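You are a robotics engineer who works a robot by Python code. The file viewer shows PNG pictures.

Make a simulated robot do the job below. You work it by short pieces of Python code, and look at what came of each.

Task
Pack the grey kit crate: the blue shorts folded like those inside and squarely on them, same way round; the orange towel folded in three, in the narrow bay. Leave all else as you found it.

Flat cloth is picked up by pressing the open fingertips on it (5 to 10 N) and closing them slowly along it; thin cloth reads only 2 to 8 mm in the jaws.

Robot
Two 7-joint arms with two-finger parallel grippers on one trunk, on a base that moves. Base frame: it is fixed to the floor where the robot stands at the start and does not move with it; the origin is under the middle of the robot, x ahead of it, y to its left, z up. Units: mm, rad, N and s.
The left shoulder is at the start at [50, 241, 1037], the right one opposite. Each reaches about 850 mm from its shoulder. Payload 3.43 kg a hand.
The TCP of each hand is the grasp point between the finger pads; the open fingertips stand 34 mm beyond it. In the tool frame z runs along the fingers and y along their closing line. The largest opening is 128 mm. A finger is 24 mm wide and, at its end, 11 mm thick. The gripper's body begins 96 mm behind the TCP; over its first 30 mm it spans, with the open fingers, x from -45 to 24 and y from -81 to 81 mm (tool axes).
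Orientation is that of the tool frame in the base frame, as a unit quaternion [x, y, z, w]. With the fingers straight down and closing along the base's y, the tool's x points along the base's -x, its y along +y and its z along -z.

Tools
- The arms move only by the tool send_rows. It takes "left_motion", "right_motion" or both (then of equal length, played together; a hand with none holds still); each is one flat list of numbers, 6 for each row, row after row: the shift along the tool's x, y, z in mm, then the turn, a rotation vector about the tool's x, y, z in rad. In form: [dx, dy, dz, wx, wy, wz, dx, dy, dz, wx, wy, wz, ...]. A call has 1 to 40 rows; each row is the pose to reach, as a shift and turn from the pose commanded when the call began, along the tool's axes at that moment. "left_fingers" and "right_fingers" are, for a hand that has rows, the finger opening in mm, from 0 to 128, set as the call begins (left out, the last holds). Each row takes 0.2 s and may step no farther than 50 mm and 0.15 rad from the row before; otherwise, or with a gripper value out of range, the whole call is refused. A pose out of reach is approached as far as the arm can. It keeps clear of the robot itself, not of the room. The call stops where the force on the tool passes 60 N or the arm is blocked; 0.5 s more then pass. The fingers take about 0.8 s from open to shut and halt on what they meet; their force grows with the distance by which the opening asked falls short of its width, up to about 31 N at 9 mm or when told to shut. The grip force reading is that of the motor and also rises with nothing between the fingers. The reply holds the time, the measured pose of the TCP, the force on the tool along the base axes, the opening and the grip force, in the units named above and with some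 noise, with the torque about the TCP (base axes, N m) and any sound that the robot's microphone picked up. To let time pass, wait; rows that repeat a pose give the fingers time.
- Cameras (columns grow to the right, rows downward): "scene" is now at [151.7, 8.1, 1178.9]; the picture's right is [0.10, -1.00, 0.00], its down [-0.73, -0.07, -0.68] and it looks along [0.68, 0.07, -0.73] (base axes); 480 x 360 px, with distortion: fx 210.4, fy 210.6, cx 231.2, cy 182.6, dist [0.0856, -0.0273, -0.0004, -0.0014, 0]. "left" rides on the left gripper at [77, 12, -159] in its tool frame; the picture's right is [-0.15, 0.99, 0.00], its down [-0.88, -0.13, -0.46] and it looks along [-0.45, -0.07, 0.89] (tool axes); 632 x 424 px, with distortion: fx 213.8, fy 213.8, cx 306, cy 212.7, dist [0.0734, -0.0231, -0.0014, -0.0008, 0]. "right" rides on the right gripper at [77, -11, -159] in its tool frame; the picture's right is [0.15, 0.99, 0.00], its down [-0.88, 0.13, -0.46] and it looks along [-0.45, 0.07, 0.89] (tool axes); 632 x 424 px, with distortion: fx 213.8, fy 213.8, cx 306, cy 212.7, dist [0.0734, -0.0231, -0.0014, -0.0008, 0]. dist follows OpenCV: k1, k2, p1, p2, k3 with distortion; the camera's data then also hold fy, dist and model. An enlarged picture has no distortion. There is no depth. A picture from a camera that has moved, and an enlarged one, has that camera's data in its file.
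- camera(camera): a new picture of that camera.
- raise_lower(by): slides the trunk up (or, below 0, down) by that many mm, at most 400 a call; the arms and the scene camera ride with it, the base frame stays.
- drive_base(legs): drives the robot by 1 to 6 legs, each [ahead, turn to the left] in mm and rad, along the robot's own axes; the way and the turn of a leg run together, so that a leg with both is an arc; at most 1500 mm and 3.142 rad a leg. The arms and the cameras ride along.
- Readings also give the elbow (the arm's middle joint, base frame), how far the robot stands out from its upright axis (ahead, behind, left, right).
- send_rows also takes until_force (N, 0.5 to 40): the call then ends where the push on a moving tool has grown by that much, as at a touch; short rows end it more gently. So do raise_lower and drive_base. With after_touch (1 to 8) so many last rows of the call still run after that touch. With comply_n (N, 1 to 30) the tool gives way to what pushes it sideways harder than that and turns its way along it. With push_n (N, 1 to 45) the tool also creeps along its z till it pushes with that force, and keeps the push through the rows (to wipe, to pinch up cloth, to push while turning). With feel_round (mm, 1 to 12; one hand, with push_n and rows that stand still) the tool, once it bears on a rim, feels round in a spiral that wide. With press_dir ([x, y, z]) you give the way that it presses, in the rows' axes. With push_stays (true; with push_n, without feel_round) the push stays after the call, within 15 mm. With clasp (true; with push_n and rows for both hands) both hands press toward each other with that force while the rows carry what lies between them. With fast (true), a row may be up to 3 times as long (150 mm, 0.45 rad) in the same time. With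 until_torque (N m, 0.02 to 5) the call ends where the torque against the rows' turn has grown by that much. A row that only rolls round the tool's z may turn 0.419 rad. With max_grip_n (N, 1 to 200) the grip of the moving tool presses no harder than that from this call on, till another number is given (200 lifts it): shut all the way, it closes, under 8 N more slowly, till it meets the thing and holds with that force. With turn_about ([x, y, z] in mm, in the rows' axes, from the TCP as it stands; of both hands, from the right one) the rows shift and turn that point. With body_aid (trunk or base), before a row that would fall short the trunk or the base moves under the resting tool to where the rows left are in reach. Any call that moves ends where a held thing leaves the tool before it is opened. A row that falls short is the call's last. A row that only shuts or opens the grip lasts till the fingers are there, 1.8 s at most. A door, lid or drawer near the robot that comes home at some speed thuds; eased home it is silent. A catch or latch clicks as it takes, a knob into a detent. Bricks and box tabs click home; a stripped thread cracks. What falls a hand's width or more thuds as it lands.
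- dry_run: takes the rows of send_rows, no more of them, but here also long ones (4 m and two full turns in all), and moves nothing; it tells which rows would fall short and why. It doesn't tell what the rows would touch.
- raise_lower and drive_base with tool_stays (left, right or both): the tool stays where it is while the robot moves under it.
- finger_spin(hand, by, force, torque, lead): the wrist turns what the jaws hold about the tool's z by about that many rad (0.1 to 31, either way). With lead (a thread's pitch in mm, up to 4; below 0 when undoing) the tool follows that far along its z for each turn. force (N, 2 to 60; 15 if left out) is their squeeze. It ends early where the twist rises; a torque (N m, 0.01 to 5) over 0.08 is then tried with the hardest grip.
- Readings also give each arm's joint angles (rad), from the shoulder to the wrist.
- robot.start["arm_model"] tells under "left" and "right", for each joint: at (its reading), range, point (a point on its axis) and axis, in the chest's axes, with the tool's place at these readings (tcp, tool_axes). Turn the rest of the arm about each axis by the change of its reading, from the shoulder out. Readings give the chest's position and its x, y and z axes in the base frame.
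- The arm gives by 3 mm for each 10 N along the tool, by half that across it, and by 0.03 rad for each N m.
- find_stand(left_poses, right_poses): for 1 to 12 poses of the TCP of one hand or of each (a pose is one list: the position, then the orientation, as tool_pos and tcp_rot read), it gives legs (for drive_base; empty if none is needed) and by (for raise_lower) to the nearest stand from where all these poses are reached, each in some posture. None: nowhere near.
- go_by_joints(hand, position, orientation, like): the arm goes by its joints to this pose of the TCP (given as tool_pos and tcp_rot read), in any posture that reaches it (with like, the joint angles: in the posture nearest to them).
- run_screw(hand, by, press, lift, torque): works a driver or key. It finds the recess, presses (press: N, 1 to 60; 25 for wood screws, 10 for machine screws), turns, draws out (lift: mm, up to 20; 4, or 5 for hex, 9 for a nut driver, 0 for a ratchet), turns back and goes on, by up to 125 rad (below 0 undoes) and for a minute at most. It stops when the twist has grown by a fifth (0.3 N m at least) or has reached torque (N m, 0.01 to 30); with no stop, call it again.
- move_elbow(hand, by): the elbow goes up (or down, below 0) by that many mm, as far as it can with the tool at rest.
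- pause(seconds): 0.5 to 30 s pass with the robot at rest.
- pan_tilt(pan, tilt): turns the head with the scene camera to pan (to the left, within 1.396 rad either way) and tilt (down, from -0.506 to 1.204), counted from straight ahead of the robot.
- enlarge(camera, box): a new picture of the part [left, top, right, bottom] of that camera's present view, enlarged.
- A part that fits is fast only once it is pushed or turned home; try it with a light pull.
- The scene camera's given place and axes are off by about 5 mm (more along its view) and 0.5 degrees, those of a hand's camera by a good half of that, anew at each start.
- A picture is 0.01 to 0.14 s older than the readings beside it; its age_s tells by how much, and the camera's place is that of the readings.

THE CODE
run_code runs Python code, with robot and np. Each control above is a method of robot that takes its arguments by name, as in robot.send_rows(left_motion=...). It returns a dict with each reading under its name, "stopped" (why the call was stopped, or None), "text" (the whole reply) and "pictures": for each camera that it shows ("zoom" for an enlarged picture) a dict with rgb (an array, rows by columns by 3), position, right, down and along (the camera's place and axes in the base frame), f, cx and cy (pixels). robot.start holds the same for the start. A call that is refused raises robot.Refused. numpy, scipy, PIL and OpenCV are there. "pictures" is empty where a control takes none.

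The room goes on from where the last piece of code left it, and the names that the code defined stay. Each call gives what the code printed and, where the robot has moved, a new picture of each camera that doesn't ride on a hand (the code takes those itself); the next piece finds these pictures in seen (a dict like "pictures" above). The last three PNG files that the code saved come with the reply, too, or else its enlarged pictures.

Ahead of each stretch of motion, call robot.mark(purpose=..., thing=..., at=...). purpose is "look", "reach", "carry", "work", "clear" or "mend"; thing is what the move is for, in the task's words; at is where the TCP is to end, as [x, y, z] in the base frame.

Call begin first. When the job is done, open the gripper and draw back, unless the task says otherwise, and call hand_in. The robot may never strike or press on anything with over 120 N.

Request:
begin()

```text
The code runs in /workdir/runs/start0.
t: 0.0
left_tool_pos: [373.7, 436.3, 1059.8]
left_tcp_rot: [-0.003, 1.0, 0.002, -0.002]
left_force: [0.0, 0.0, 0.0]
left_moment: [0.0, 0.0, 0.0]
left_width: 128.1
left_gripper_force: 0.1
left_joint angles: [-0.099, 2.203, 0.382, 1.576, 2.213, -1.78, 0.236]
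left_elbow: [87.0, 487.0, 1223.0]
right_tool_pos: [302.3, 31.0, 1029.6]
right_tcp_rot: [-0.001, 1.0, 0.001, -0.001]
right_force: [0.0, 0.0, 0.0]
right_moment: [0.0, 0.0, 0.0]
right_width: 128.1
right_gripper_force: 0.0
right_joint angles: [2.161, 0.141, -1.414, 1.684, -0.956, 1.712, -1.506]
right_elbow: [306.0, -265.0, 1211.0]
trunk travel left (down, up): [-208.0, 193.0]
robot x, y, heading: [1.5, 2.9, 0.002]
stands out: [420.0, 280.0, 560.0, 320.0]
chest position: [0.0, 0.0, 1036.6]
chest axes: [[1.0, 0.0, 0.0], [0.0, 1.0, 0.0], [0.0, 0.0, 1.0]]
head pan, tilt: [0.099, 0.822]
at 0 s; pictures: scene
```

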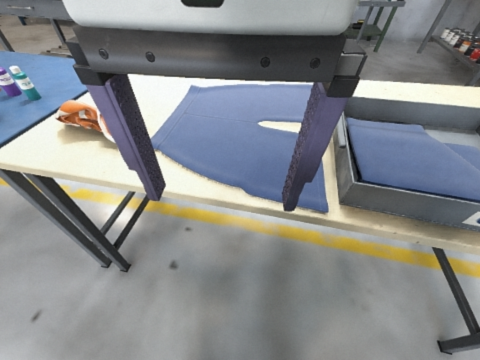

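```python
from PIL import Image
import json
print(robot.start.keys())
print(robot.start['arm_model'])
def save(p,name,scale=1):
    im=Image.fromarray(np.asarray(p['rgb']).astype(np.uint8))
    if scale!=1: im=im.resize((int(im.width*scale),int(im.height*scale)),Image.LANCZOS)
    im.save(name)
P={}
for c in ['left','right','scene']:
    r=robot.camera(camera=c)
    p=r['pictures'][c]; P[c]=p
    print(c,{k:v for k,v in p.items() if k!='rgb'})
    save(p,f'{c}0.png',2)
```

```text
dict_keys(['stopped', 'text', 't', 'left_tool_pos', 'left_tcp_rot', 'left_force', 'left_moment', 'left_width', 'left_gripper_force', 'left_joint angles', 'left_elbow', 'right_tool_pos', 'right_tcp_rot', 'right_force', 'right_moment', 'right_width', 'right_gripper_force', 'right_joint angles', 'right_elbow', 'trunk travel left (down, up)', 'robot x, y, heading', 'stands out', 'chest position', 'chest axes', 'head pan, tilt', 'pictures', 'arm_model'])
{'left': {'at': [-0.09966, 2.20226, 0.38223, 1.57673, 2.21325, -1.77954, 0.23579], 'range': [[-1.15192, 2.96706], [-0.40143, 2.56563], [-2.56563, 2.56563], [0.03491, 2.51327], [-2.86234, 2.86234], [-2.00713, 2.00713], [-3.00197, 3.00197]], 'point': [[50.0, 176.7, 0.0], [50.0, 241.1, 0.0], [55.5, 316.2, 54.6], [87.3, 487.0, 186.3], [180.0, 481.5, 217.6], [374.4, 435.6, 259.2], [374.2, 435.7, 204.2]], 'axis': [[0.0, -1.0, 0.0], [0.995, 0.0, -0.0994], [-0.0587, -0.8071, -0.5874], [0.2967, 0.5478, -0.7823], [-0.9528, 0.2251, -0.2038], [-0.2294, -0.9733, -0.0026], [0.0028, -0.0033, 1.0]], 'slides': [False, False, False, False, False, False, False], 'tcp': [373.7, 436.3, 23.2], 'tool_axes': [[-1.0, -0.0044, 0.0028], [-0.0044, 1.0, 0.0033], [-0.0028, 0.0033, -1.0]]}, 'right': {'at': [2.16037, 0.14067, -1.41424, 1.68477, -0.95557, 1.71269, -1.50639], 'range':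 [[-1.15192, 2.96706], [-0.40143, 2.56563], [-2.56563, 2.56563], [0.03491, 2.51327], [-2.86234, 2.86234], [-2.00713, 2.00713], [-3.00197, 3.00197]], 'point': [[50.0, -176.8, 0.0], [50.0, -241.2, 0.0], [126.5, -254.2, 51.2], [305.7, -265.0, 174.8], [315.8, -170.8, 199.9], [302.5, 30.7, 229.0], [302.4, 30.7, 174.0]], 'axis': [[0.0, -1.0, 0.0], [0.5561, 0.0, -0.8311], [0.8229, -0.1402, 0.5506], [-0.5674, -0.1544, 0.8088], [-0.0654, 0.9876, 0.1426], [-0.9978, -0.0662, 0.0009], [-0.001, 0.0012, -1.0]], 'slides': [False, False, False, False, False, False, False], 'tcp': [302.3, 31.0, -7.0], 'tool_axes': [[-1.0, -0.0018, 0.001], [-0.0018, 1.0, 0.0012], [-0.001, 0.0012, -1.0]]}}
left {'position': array([ 297.5,  446.9, 1219.1]), 'right': array([0.1424, 0.9898, 0.0019]), 'down': array([ 0.8817, -0.1277,  0.4542]), 'along': array([ 0.4498, -0.0631, -0.8909]), 'f': 213.8, 'cx': 306.0, 'cy': 212.7, 'fy': 213.8, 'dist': array([ 0.0734, -0.0231, -0.0014, -0.0008,  0.    ]), 'model': 'radial', 'age_s': 0.033}
right {'position': array([ 225.3,   19.5, 1189.1]), 'right': array([-1.48e-01,  9.89e-01, -1.00e-04]), 'down': array([0.8801, 0.1317, 0.4562]), 'along': array([ 0.4512,  0.0675, -0.8899]), 'f': 213.8, 'cx': 306.0, 'cy': 212.7, 'fy': 213.8, 'dist': array([ 0.0734, -0.0231, -0.0014, -0.0008,  0.    ]), 'model': 'radial', 'age_s': 0.046}
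scene {'position': array([ 151.7,    8.1, 1178.9]), 'right': array([ 0.0992, -0.9951,  0.    ]), 'down': array([-0.7284, -0.0726, -0.6813]), 'along': array([ 0.6779,  0.0676, -0.732 ]), 'f': 210.4, 'cx': 231.2, 'cy': 182.6, 'fy': 210.6, 'dist': array([ 0.0856, -0.0273, -0.0004, -0.0014,  0.    ]), 'model': 'radial', 'age_s': 0.025}
at 0 s; pictures: left0.png, right0.png, scene0.png
```

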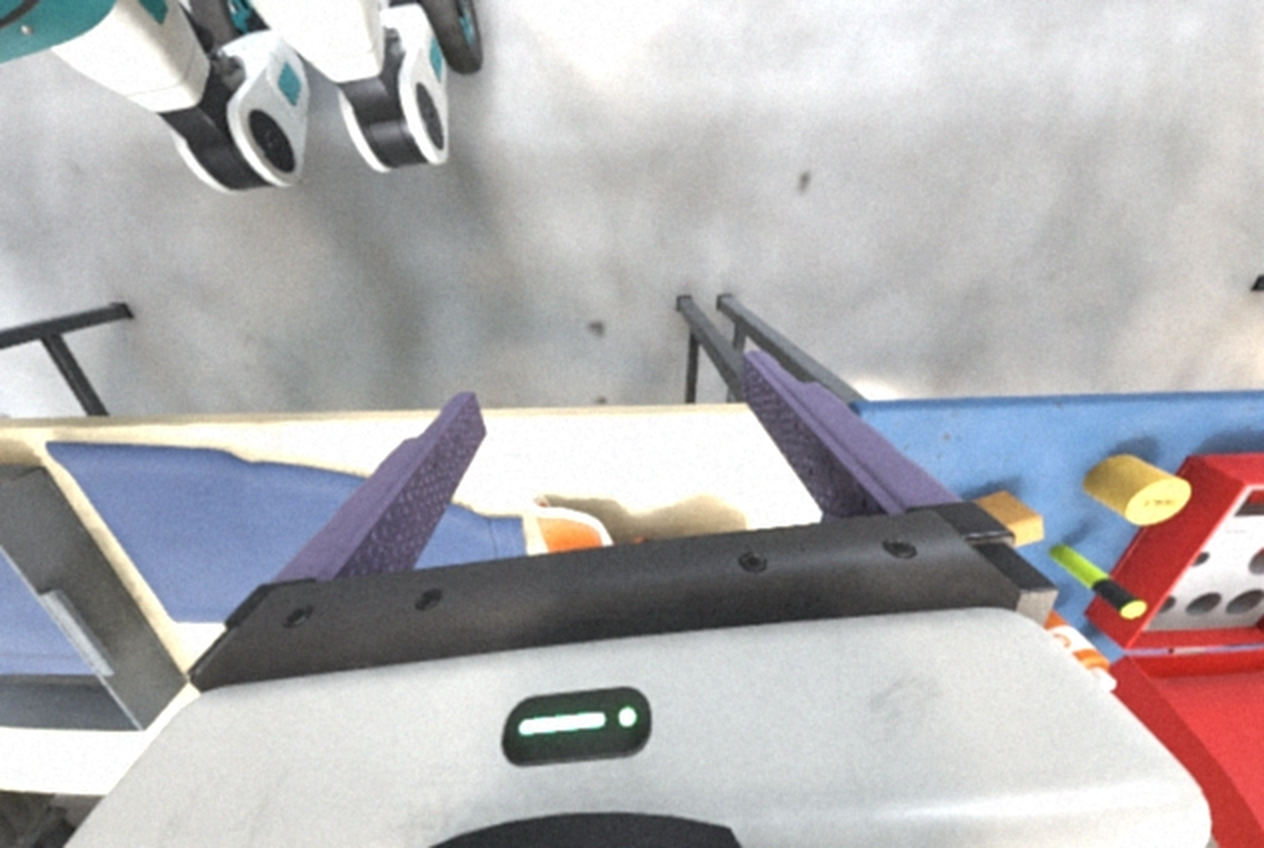

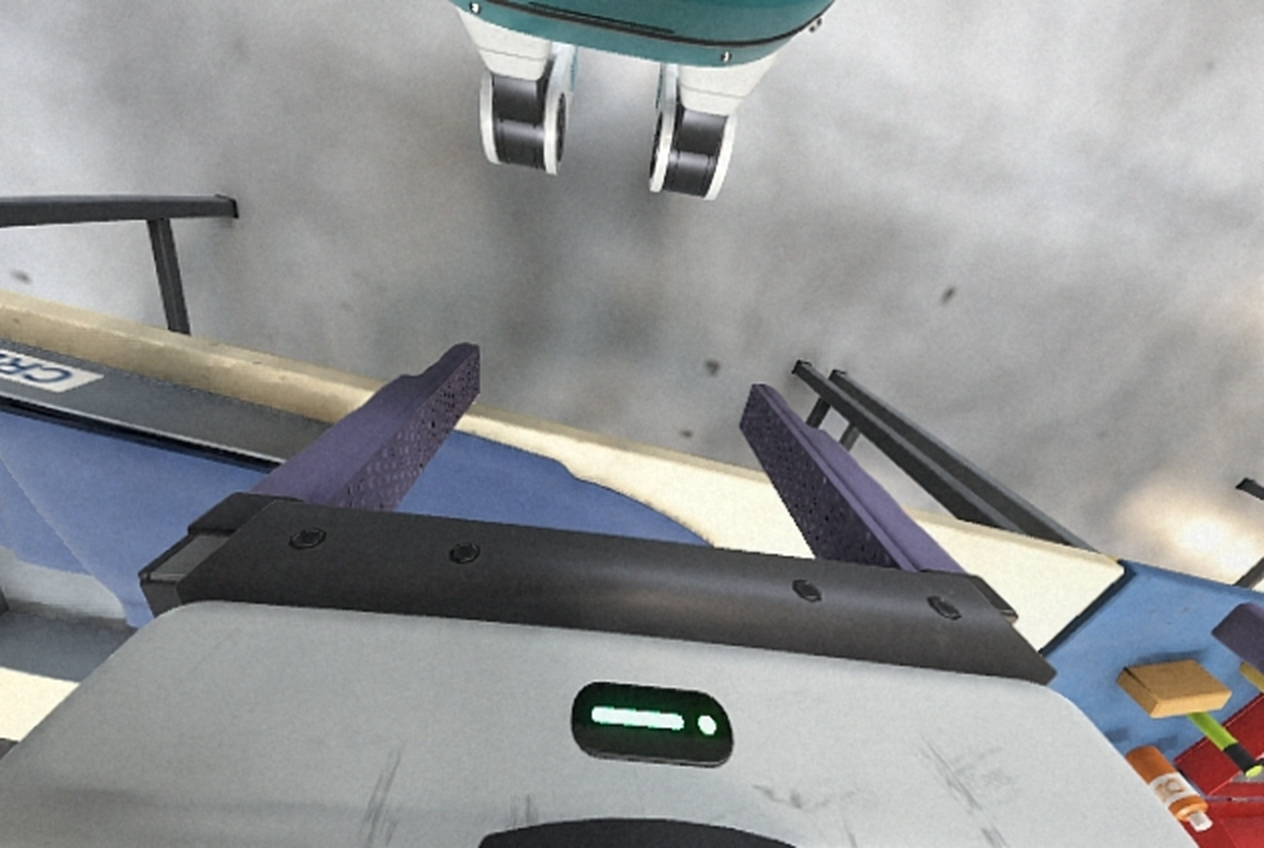

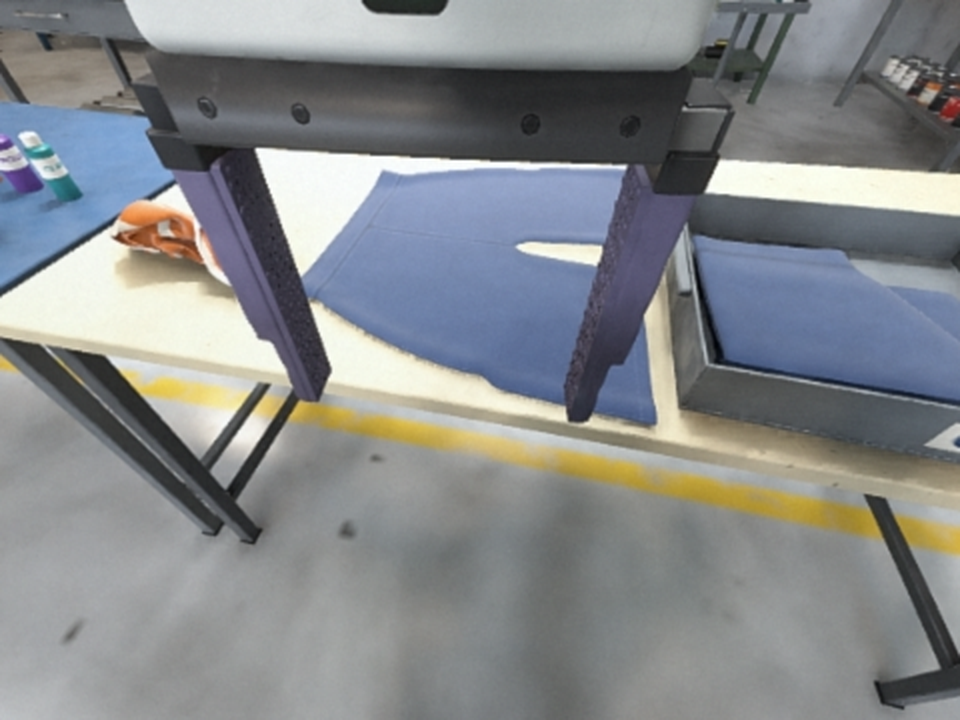

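```python
import cv2
from scipy.spatial.transform import Rotation as Rot
def KD(p):
    K=np.array([[p['f'],0,p['cx']],[0,p.get('fy',p['f']),p['cy']],[0,0,1.]])
    D=np.array(p.get('dist',np.zeros(5)),float) if p.get('dist',None) is not None else np.zeros(5)
    return K,D
def RC(p): return np.array([p['right'],p['down'],p['along']],float)
def ray(p,u,v):
    K,D=KD(p)
    x=cv2.undistortPointsIter(np.array([[[u,v]]],float),K,D,None,None,(3,50,1e-9))[0,0]
    d=RC(p).T@np.array([x[0],x[1],1.]); return np.array(p['position'],float),d/np.linalg.norm(d)
def onz(p,u,v,z):
    o,d=ray(p,u,v); return o+d*(z-o[2])/d[2]
def proj(p,X):
    X=np.atleast_2d(np.array(X,float)); K,D=KD(p)
    c=(X-np.array(p['position']))@RC(p).T
    x=c[:,0]/c[:,2]; y=c[:,1]/c[:,2]; r2=x*x+y*y
    k=1+D[0]*r2+D[1]*r2*r2+D[4]*r2**3
    xd=x*k+2*D[2]*x*y+D[3]*(r2+2*x*x); yd=y*k+D[2]*(r2+2*y*y)+2*D[3]*x*y
    uv=np.stack([K[0,0]*xd+K[0,2],K[1,1]*yd+K[1,2]],1)
    uv[(c[:,2]<=1)|(r2>3.6)]=-1e4
    return uv
def tri(obs):
    A=np.zeros((3,3));b=np.zeros(3);rs=[]
    for p,u,v in obs:
        o,d=ray(p,u,v);M=np.eye(3)-np.outer(d,d);A+=M;b+=M@o;rs.append((o,M))
    X=np.linalg.solve(A,b)
    return X.round(1),[round(float(np.linalg.norm(M@(X-o))),1) for o,M in rs]
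def ortho(p,z,xr,yr,s=1.0,grid=50,name=None):
    # picture: up = +x, left = +y
    xs=np.arange(xr[1],xr[0],-1/s); ys=np.arange(yr[1],yr[0],-1/s)
    YY,XX=np.meshgrid(ys,xs)
    uv=proj(p,np.stack([XX.ravel(),YY.ravel(),np.full(XX.size,z)],1)).astype(np.float32)
    im=cv2.remap(np.ascontiguousarray(p['rgb']).astype(np.uint8),uv[:,0].reshape(XX.shape),uv[:,1].reshape(XX.shape),cv2.INTER_CUBIC)
    raw=im.copy()
    if grid:
        ov=im.copy()
        for x in np.arange(np.ceil(xr[0]/grid)*grid,xr[1],grid):
            r=int(round((xr[1]-x)*s)); cv2.line(ov,(0,r),(im.shape[1],r),(255,0,0) if x%(2*grid)==0 else (0,160,0),1)
        for y in np.arange(np.ceil(yr[0]/grid)*grid,yr[1],grid):
            c=int(round((yr[1]-y)*s)); cv2.line(ov,(c,0),(c,im.shape[0]),(255,0,0) if y%(2*grid)==0 else (0,160,0),1)
        im=cv2.addWeighted(ov,0.3,im,0.7,0)
        for x in np.arange(np.ceil(xr[0]/grid)*grid,xr[1],grid):
            if x%(2*grid)==0: cv2.putText(im,str(int(x)),(2,int((xr[1]-x)*s)-2),0,0.45,(255,0,0),1)
        for y in np.arange(np.ceil(yr[0]/grid)*grid,yr[1],grid):
            if y%(2*grid)==0: cv2.putText(im,str(int(y)),(int((yr[1]-y)*s)+2,12),0,0.45,(255,0,0),1)
    if name: Image.fromarray(im).save(name)
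    return raw
# shorts' near leg hem corner
print(tri([(P['scene'],655/2,424/2),(P['left'],47/2,442/2)]))
print(tri([(P['scene'],487/2,378/2),(P['left'],245/2,459/2),(P['right'],567/2,465/2)]))
print(tri([(P['scene'],347/2,529/2),(P['left'],597/2,328/2),(P['right'],712/2,367/2)]))
r=robot.enlarge(camera='scene',box=[320,70,480,240]); save(r['pictures']['zoom'],'z1.png')
r=robot.enlarge(camera='scene',box=[20,70,180,190]); save(r['pictures']['zoom'],'z2.png')
print({k:v for k,v in r['pictures']['zoom'].items() if k!='rgb'}, r['pictures']['zoom']['rgb'].shape)
```

```text
(array([ 441.9, -173.6,  798.7]), [3.0, 3.0])
(array([489.4,   9.6, 793.3]), [2.4, 6.0, 7.0])
(array([590.2, 365. ,  19.9]), [3.9, 2.9, 1.8])
{'position': array([ 151.7,    8.1, 1178.9]), 'right': array([ 0.0992, -0.9951,  0.    ]), 'down': array([-0.7284, -0.0726, -0.6813]), 'along': array([ 0.6779,  0.0676, -0.732 ]), 'f': 644.8, 'cx': 621.9, 'cy': 335.7, 'age_s': 0.025} (358, 480, 3)
at 0 s; pictures: z1.png, z2.png
```

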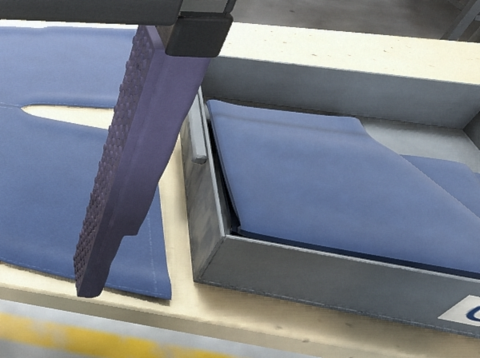

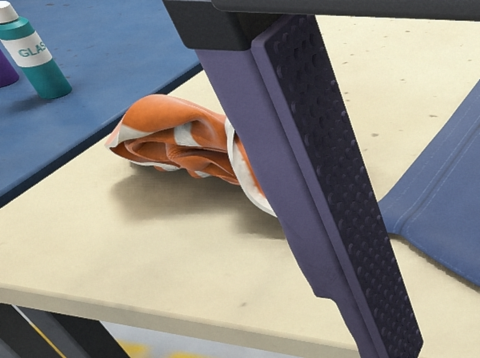

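```python
from scipy.spatial.transform import Slerp
S={'last':robot.start}
R0=Rot.from_quat([0,1,0,0])
def Rd(yaw=0,pitch=0,roll=0):
    # yaw about base z (deg); pitch>0: fingers point toward hand's 'forward' (-tool x); roll about forward
    return Rot.from_euler('z',yaw,degrees=True)*Rot.from_euler('y',-pitch,degrees=True)*Rot.from_euler('x',roll,degrees=True)*R0
def pose(h,r=None):
    r=r or S['last']; return np.array(r[h+'_tool_pos'],float),Rot.from_quat(r[h+'_tcp_rot'])
def show(r,hs=('left','right')):
    S['last']=r
    print('t',r['t'],'stopped',r['stopped'])
    for h in hs:
        print(' ',h,r[h+'_tool_pos'],r[h+'_tcp_rot'],'F',r[h+'_force'],'w',r[h+'_width'],'g',r[h+'_gripper_force'],'elb',r[h+'_elbow'])
    extra=[l for l in r['text'].split('\n') if not any(l.startswith(k) for k in ('t:','left_','right_','trunk travel','robot x','stands out','chest','head pan'))]
    if extra: print('  ',extra)
    return r
def rel(p0,Rr0,p,Rr):
    return list(Rr0.inv().apply(np.array(p,float)-p0))+list((Rr0.inv()*Rr).as_rotvec())
def seg(p0,Ra,p1,Rb,n,ease=True):
    out=[];sl=Slerp([0,1],Rot.concatenate([Ra,Rb]))
    for i in range(1,n+1):
        t=i/n
        if ease: t=0.5*t+0.5*(3*t*t-2*t**3)
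        out.append((np.array(p0)+(np.array(p1,float)-p0)*t,sl(t)))
    return out
def nsteps(p0,Ra,p1,Rb,step=40,ast=0.11):
    return max(1,int(np.ceil(max(np.linalg.norm(np.array(p1,float)-p0)/step,(Ra.inv()*Rb).magnitude()/ast))))
def rows_of(h,ps,base=None):
    p0,Ra=base or pose(h); o=[]
    for p,Rr in ps: o+=rel(p0,Ra,p,Rr)
    return [float(round(v,4)) for v in o]
def play(left=None,right=None,lf=None,rf=None,dry=False,lb=None,rb=None,**kw):
    a={}
    if left is not None: a['left_motion']=rows_of('left',left,lb)
    if right is not None: a['right_motion']=rows_of('right',right,rb)
    if dry:
        r=robot.dry_run(**a); print(r['text']); return r
    if lf is not None: a['left_fingers']=lf
    if rf is not None: a['right_fingers']=rf
    return show(robot.send_rows(**a,**kw),[h for h,v in (('left',left),('right',right)) if v is not None])
def path(h,wps,step=40,ast=0.11,start=None):
    p,Ra=start or pose(h); out=[]
    for q,Rb in wps:
        Rb=Ra if Rb is None else Rb
        out+=seg(p,Ra,q,Rb,nsteps(p,Ra,q,Rb,step,ast),ease=len(wps)==1); p,Ra=np.array(q,float),Rb
    return out
def cam(c,name=None,scale=2):
    p=robot.camera(camera=c)['pictures'][c]
    if name: save(p,name,scale)
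    return p
robot.mark(purpose='look',thing='grey kit crate and blue shorts',at=[430,-400,1180])
show(robot.raise_lower(by=150))
play(right=path('right',[([430,-400,1180],Rd(0))],step=38))
ps=cam('scene','s.png'); pr=cam('right','r.png'); pl=cam('left','l.png')
```

```text
t 2.4 stopped None
  left [373.8, 436.1, 1208.9] [-0.003, 1.0, 0.002, -0.001] F [-0.6, 2.0, 1.4] w 128.1 g 0.0 elb [87.0, 487.0, 1373.0]
  right [302.5, 31.1, 1178.7] [-0.001, 1.0, 0.0, -0.001] F [-1.1, 0.2, -0.3] w 128.1 g 0.1 elb [306.0, -265.0, 1361.0]
t 5.4 stopped None
  right [429.0, -400.3, 1179.9] [-0.001, 1.0, 0.0, -0.001] F [-0.7, -0.2, -0.7] w 128.1 g 0.0 elb [180.0, -506.0, 1286.0]
   ["right joints allow a turn about the tool's z of: [5.76, -0.349]"]
at 5 s; pictures: scene, s.png, r.png, l.png
```

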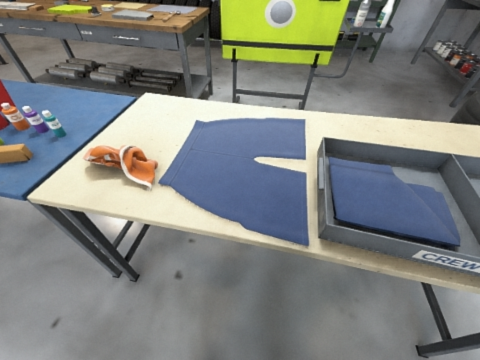

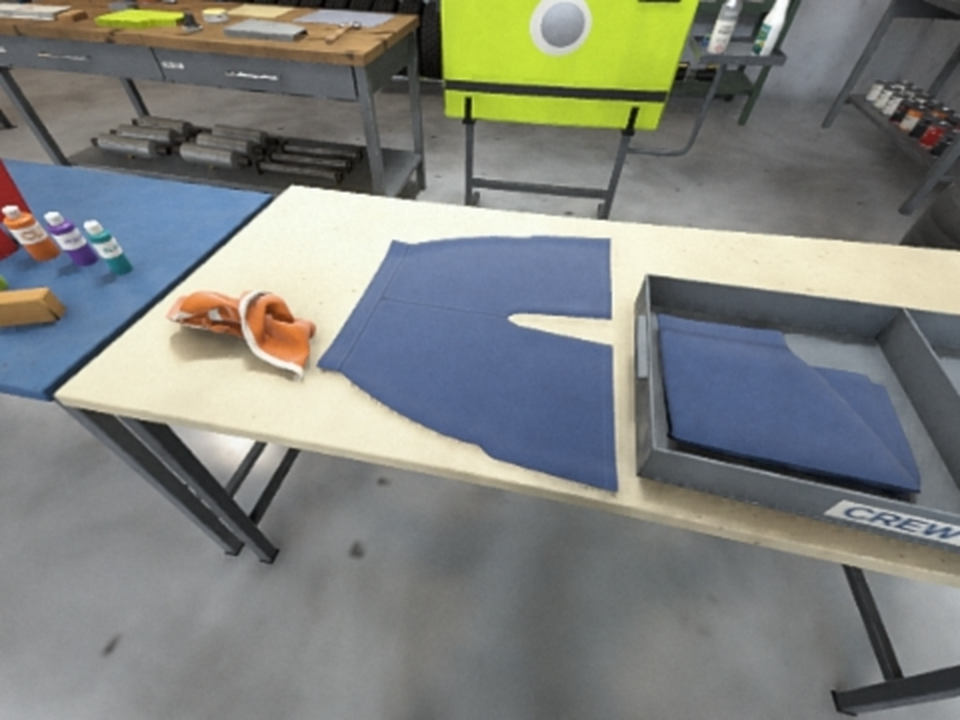

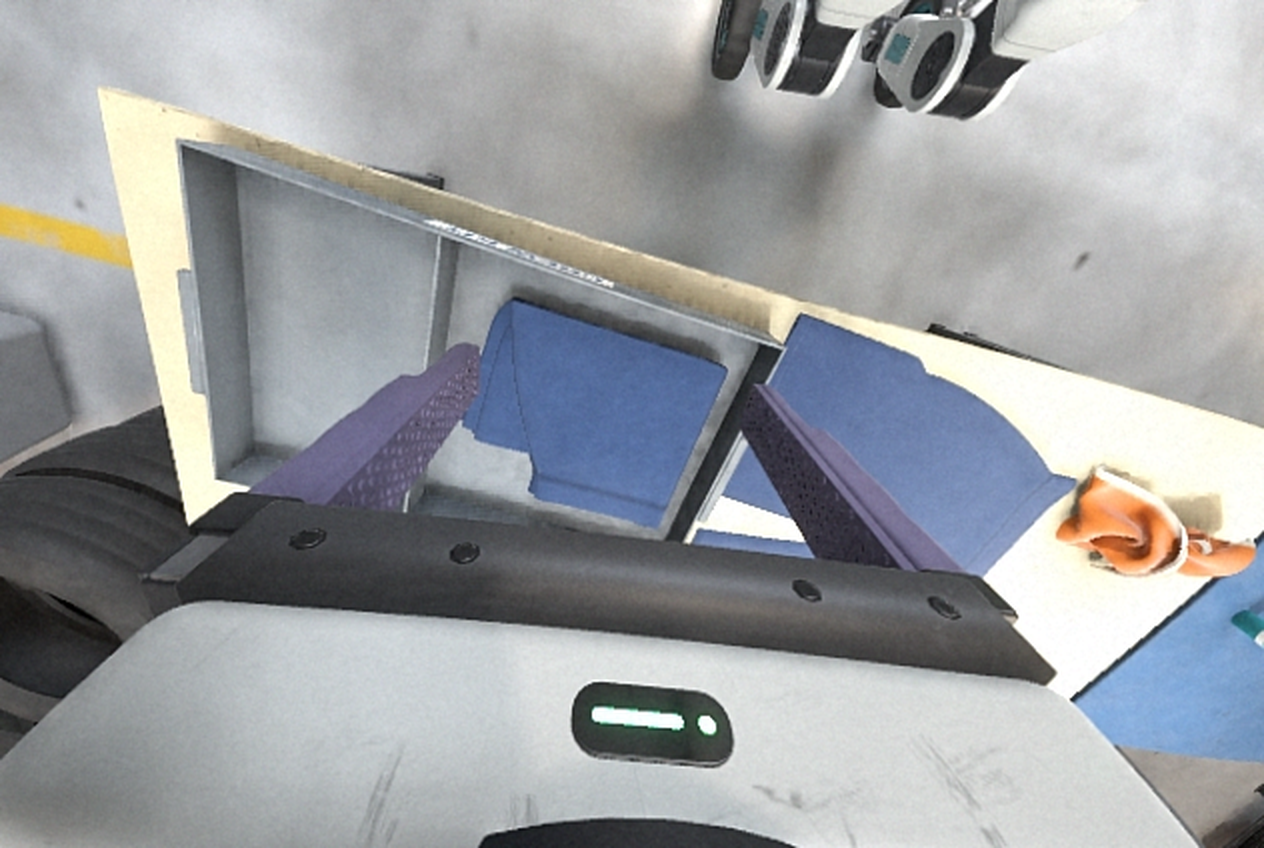

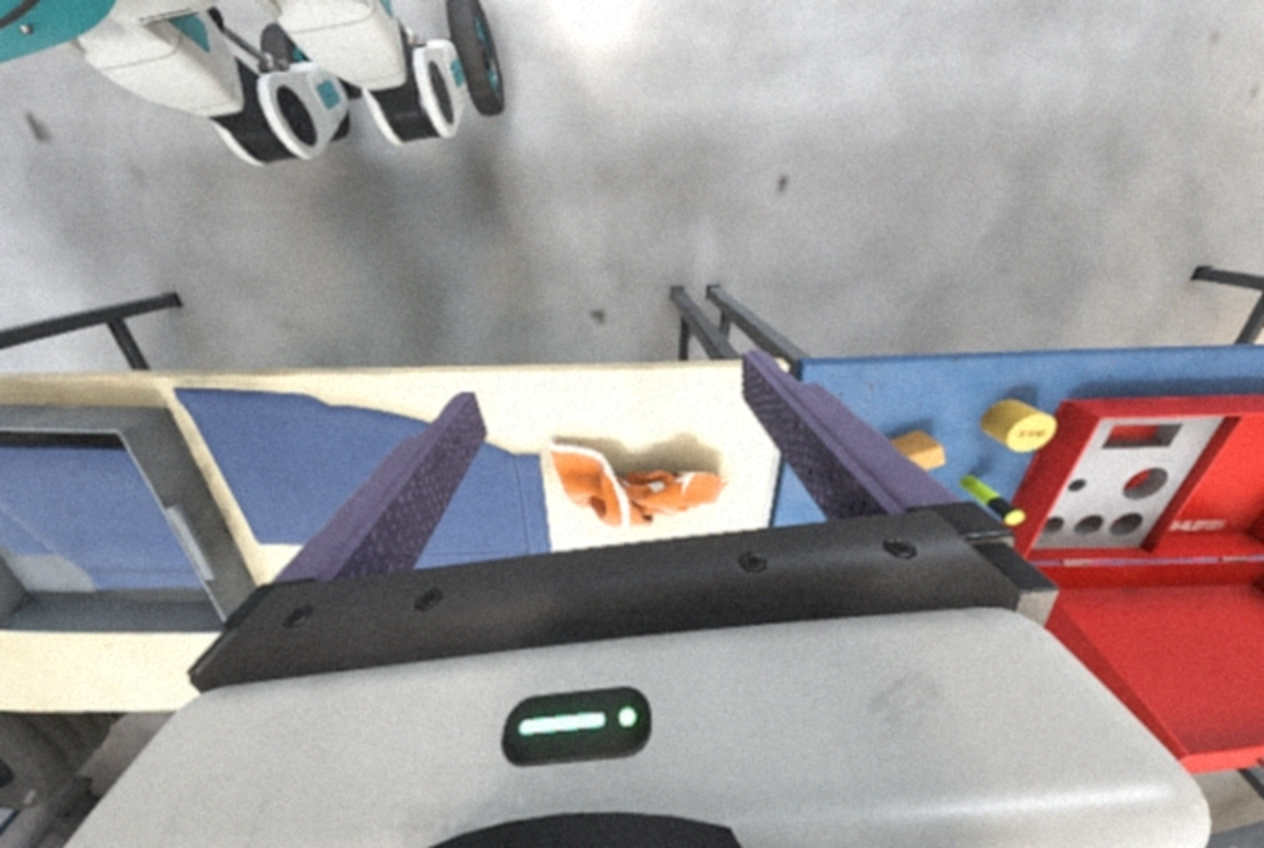

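```python
def zoom(c,box,name=None,scale=2):
    p=robot.enlarge(camera=c,box=[int(b) for b in box])['pictures']['zoom']
    if name: save(p,name,scale)
    return p
zs=zoom('scene',[310,120,480,290],'z1.png',2.5)
zr=zoom('right',[210,130,390,280],'z2.png',2)
ortho(ps,795,(300,1250),(-900,800),0.8,name='o.png');
print(tri([(ps,616/2,491/2),(pl,174/2,388/2),(pr,801/2,314/2)]))
print(tri([(ps,317/2,366/2),(pl,541/2,455/2),(pr,1076/2,478/2)]))
```

```text
(array([ 437.7, -167.2,  805.3]), [4.8, 4.7, 1.0])
(array([611.1, 295.3, 807.2]), [3.6, 4.7, 3.3])
at 5 s; pictures: z1.png, z2.png, o.png
```

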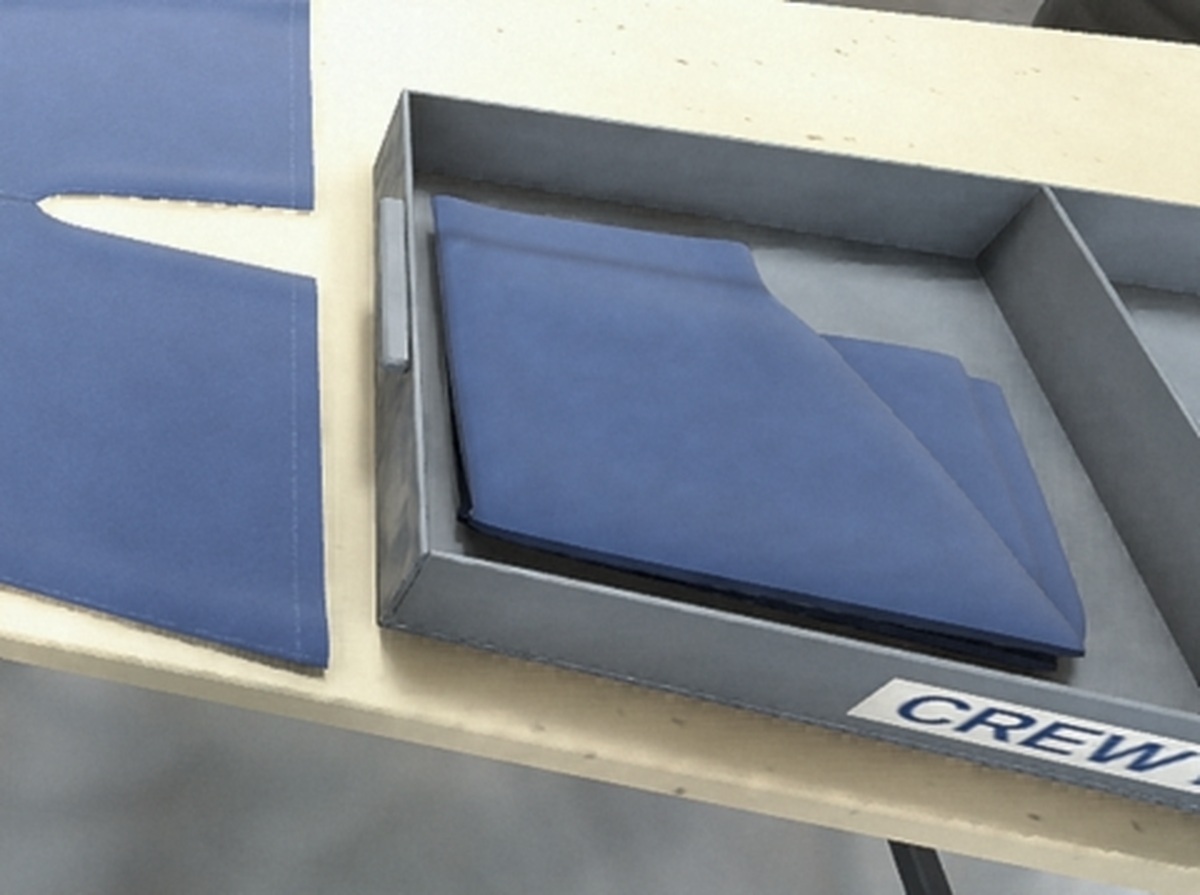

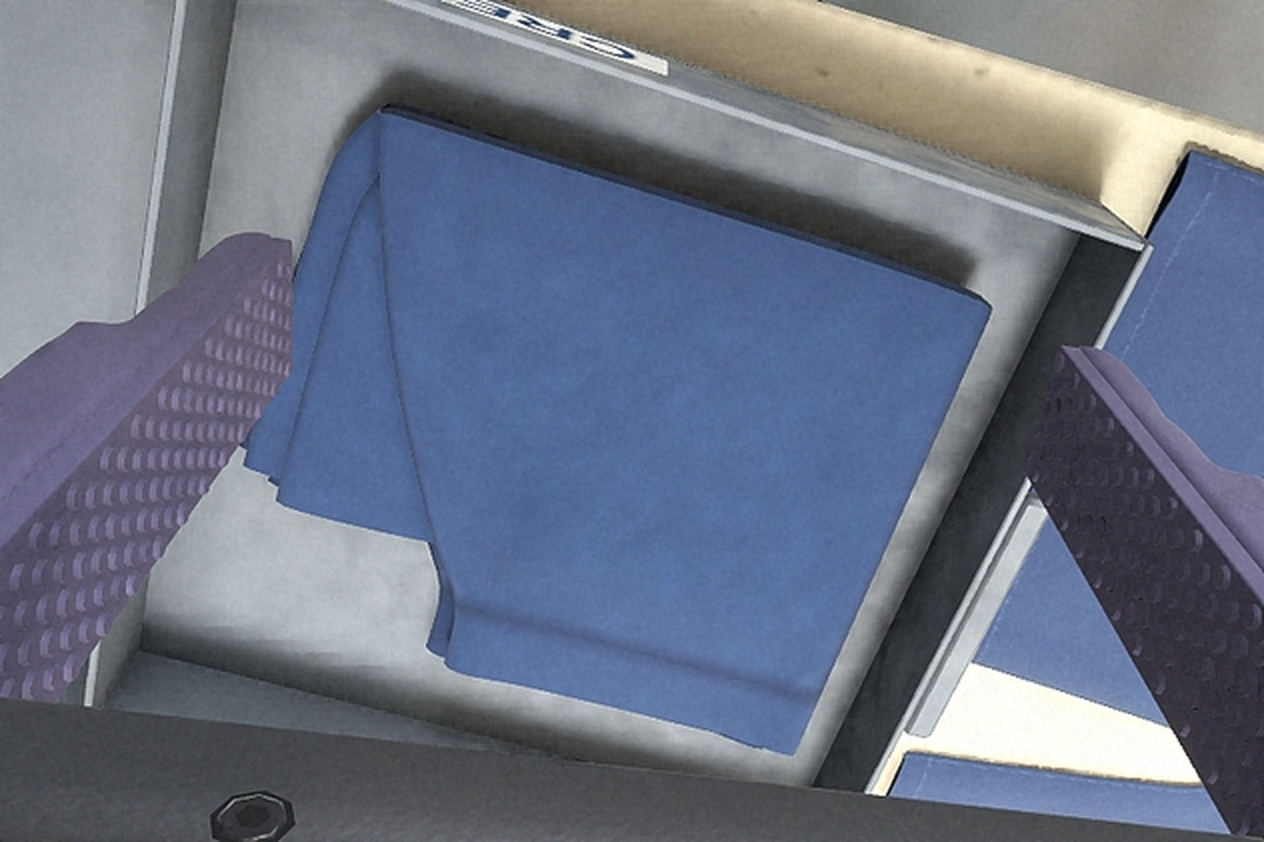

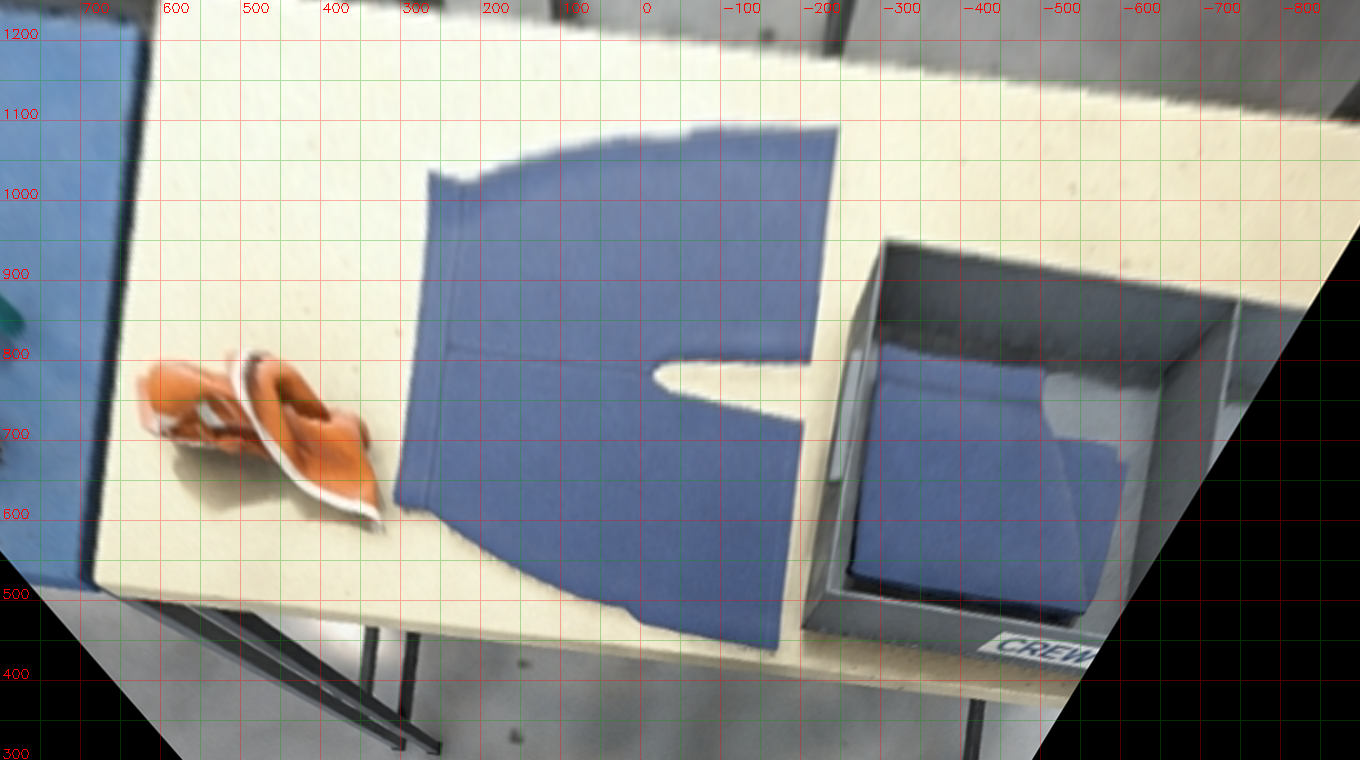

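```python
za=zoom('scene',[400,195,480,255],'z1.png',2.5)
zb=zoom('scene',[312,180,392,240],'z2.png',2.5)
zc=zoom('right',[220,185,300,260],'z3.png',2)
```

```text
at 5 s; pictures: z1.png, z2.png, z3.png
```

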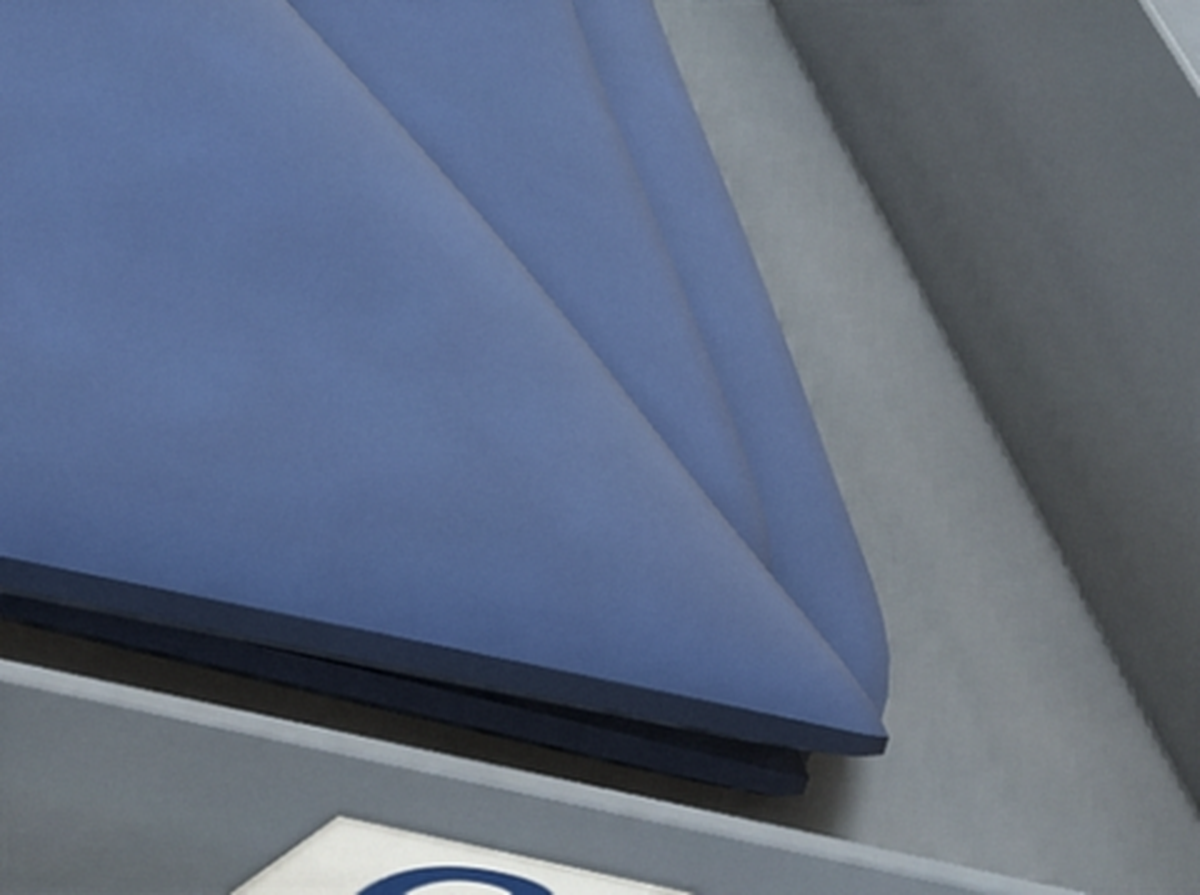

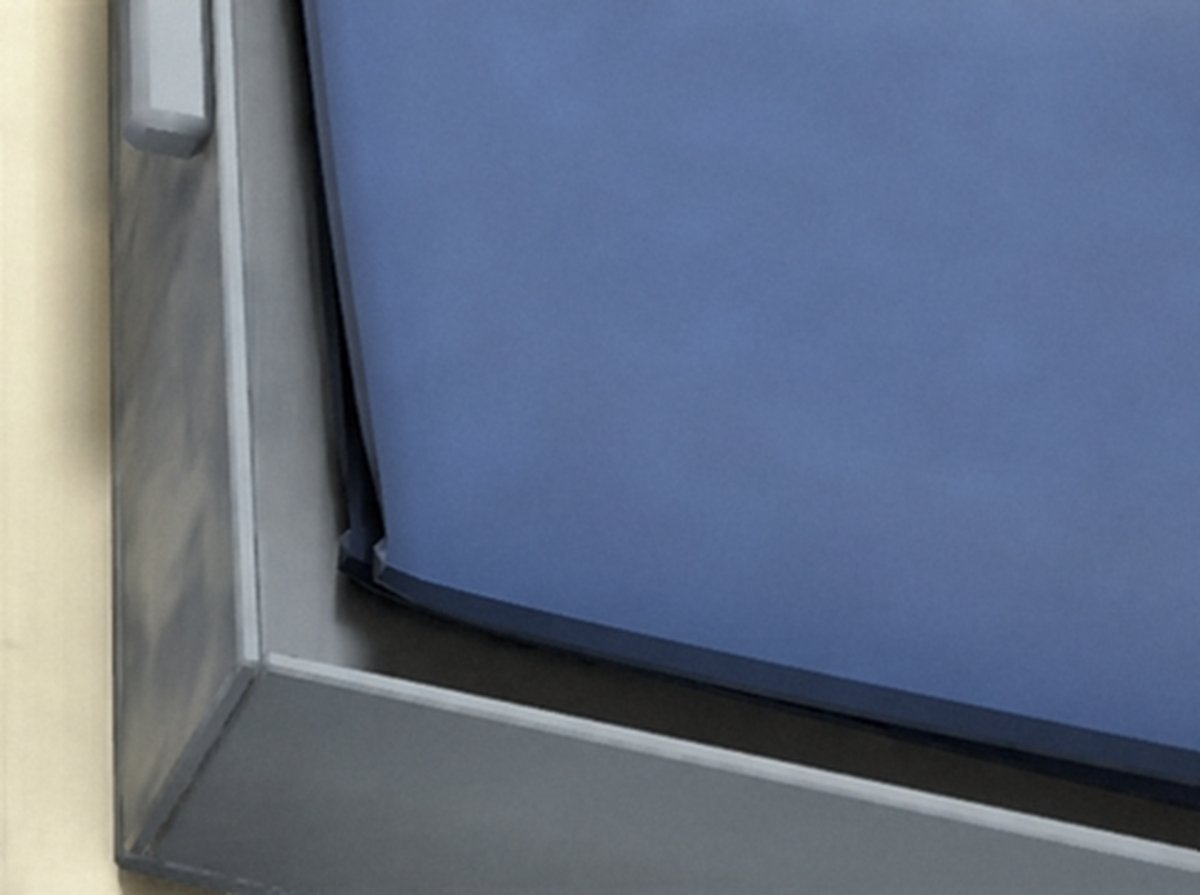

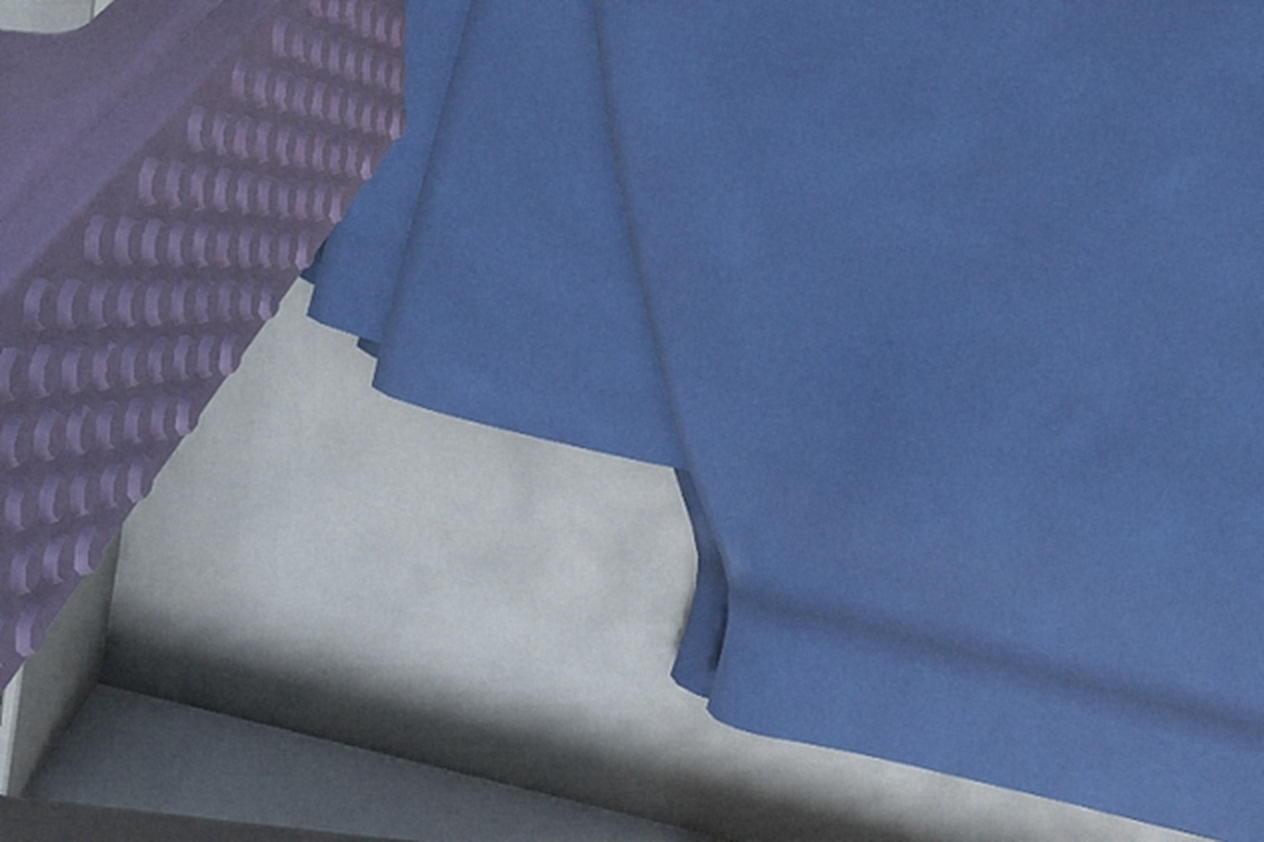

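```python
def T(a,b): return tri([(zs,a[0]/2.5,a[1]/2.5),(zr,b[0]/2,b[1]/2)])
for n,a,b in [('near right',(1083,640),(383,112)),('near left',(472,514),(990,307)),('waist fold',(433,196),(795,753)),('waist outer',(745,243),(445,660)),('hem1',(960,356),(277,501)),('hem2',(998,381),(246,463)),('rim nl',(428,552),(1146,247)),('floor div far',(978,260),(143,650)),('shorts hem near',(328,667),(1189,152)),('far leg inner',(313,209),(905,753)),('label',(847,714),(668,60)),('label2',(893,680),(668,75))]:
    print(n,T(a,b))
ortho(pr,830,(350,950),(-1000,-150),1.5,name='o1.png');
ortho(zr,830,(400,850),(-650,-200),2.5,name='o2.png');
ortho(zs,830,(400,850),(-650,-200),2.5,name='o3.png');
```

```text
near right (array([ 462.7, -510.1,  841.7]), [1.4, 1.4])
near left (array([ 509.3, -244.7,  836.6]), [0.5, 0.5])
waist fold (array([ 769.3, -279.3,  833.9]), [0.4, 0.4])
waist outer (array([ 737. , -467.4,  835.5]), [1.5, 1.5])
hem1 (array([ 652.1, -553.3,  836. ]), [1.9, 1.9])
hem2 (array([ 636.3, -568.5,  832.8]), [1.3, 1.3])
rim nl (array([ 463.6, -201.9,  869.5]), [2.3, 2.3])
floor div far (array([ 759.1, -626.5,  821. ]), [3.5, 3.5])
shorts hem near (array([ 435. , -168.4,  804.8]), [2.7, 2.7])
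far leg inner (array([ 784.8, -210. ,  803.4]), [0.7, 0.7])
label (array([ 427.3, -400.2,  820.5]), [3.5, 3.5])
label2 (array([ 427.5, -400.2,  854.7]), [3.5, 3.5])
at 5 s; pictures: o1.png, o2.png, o3.png
```

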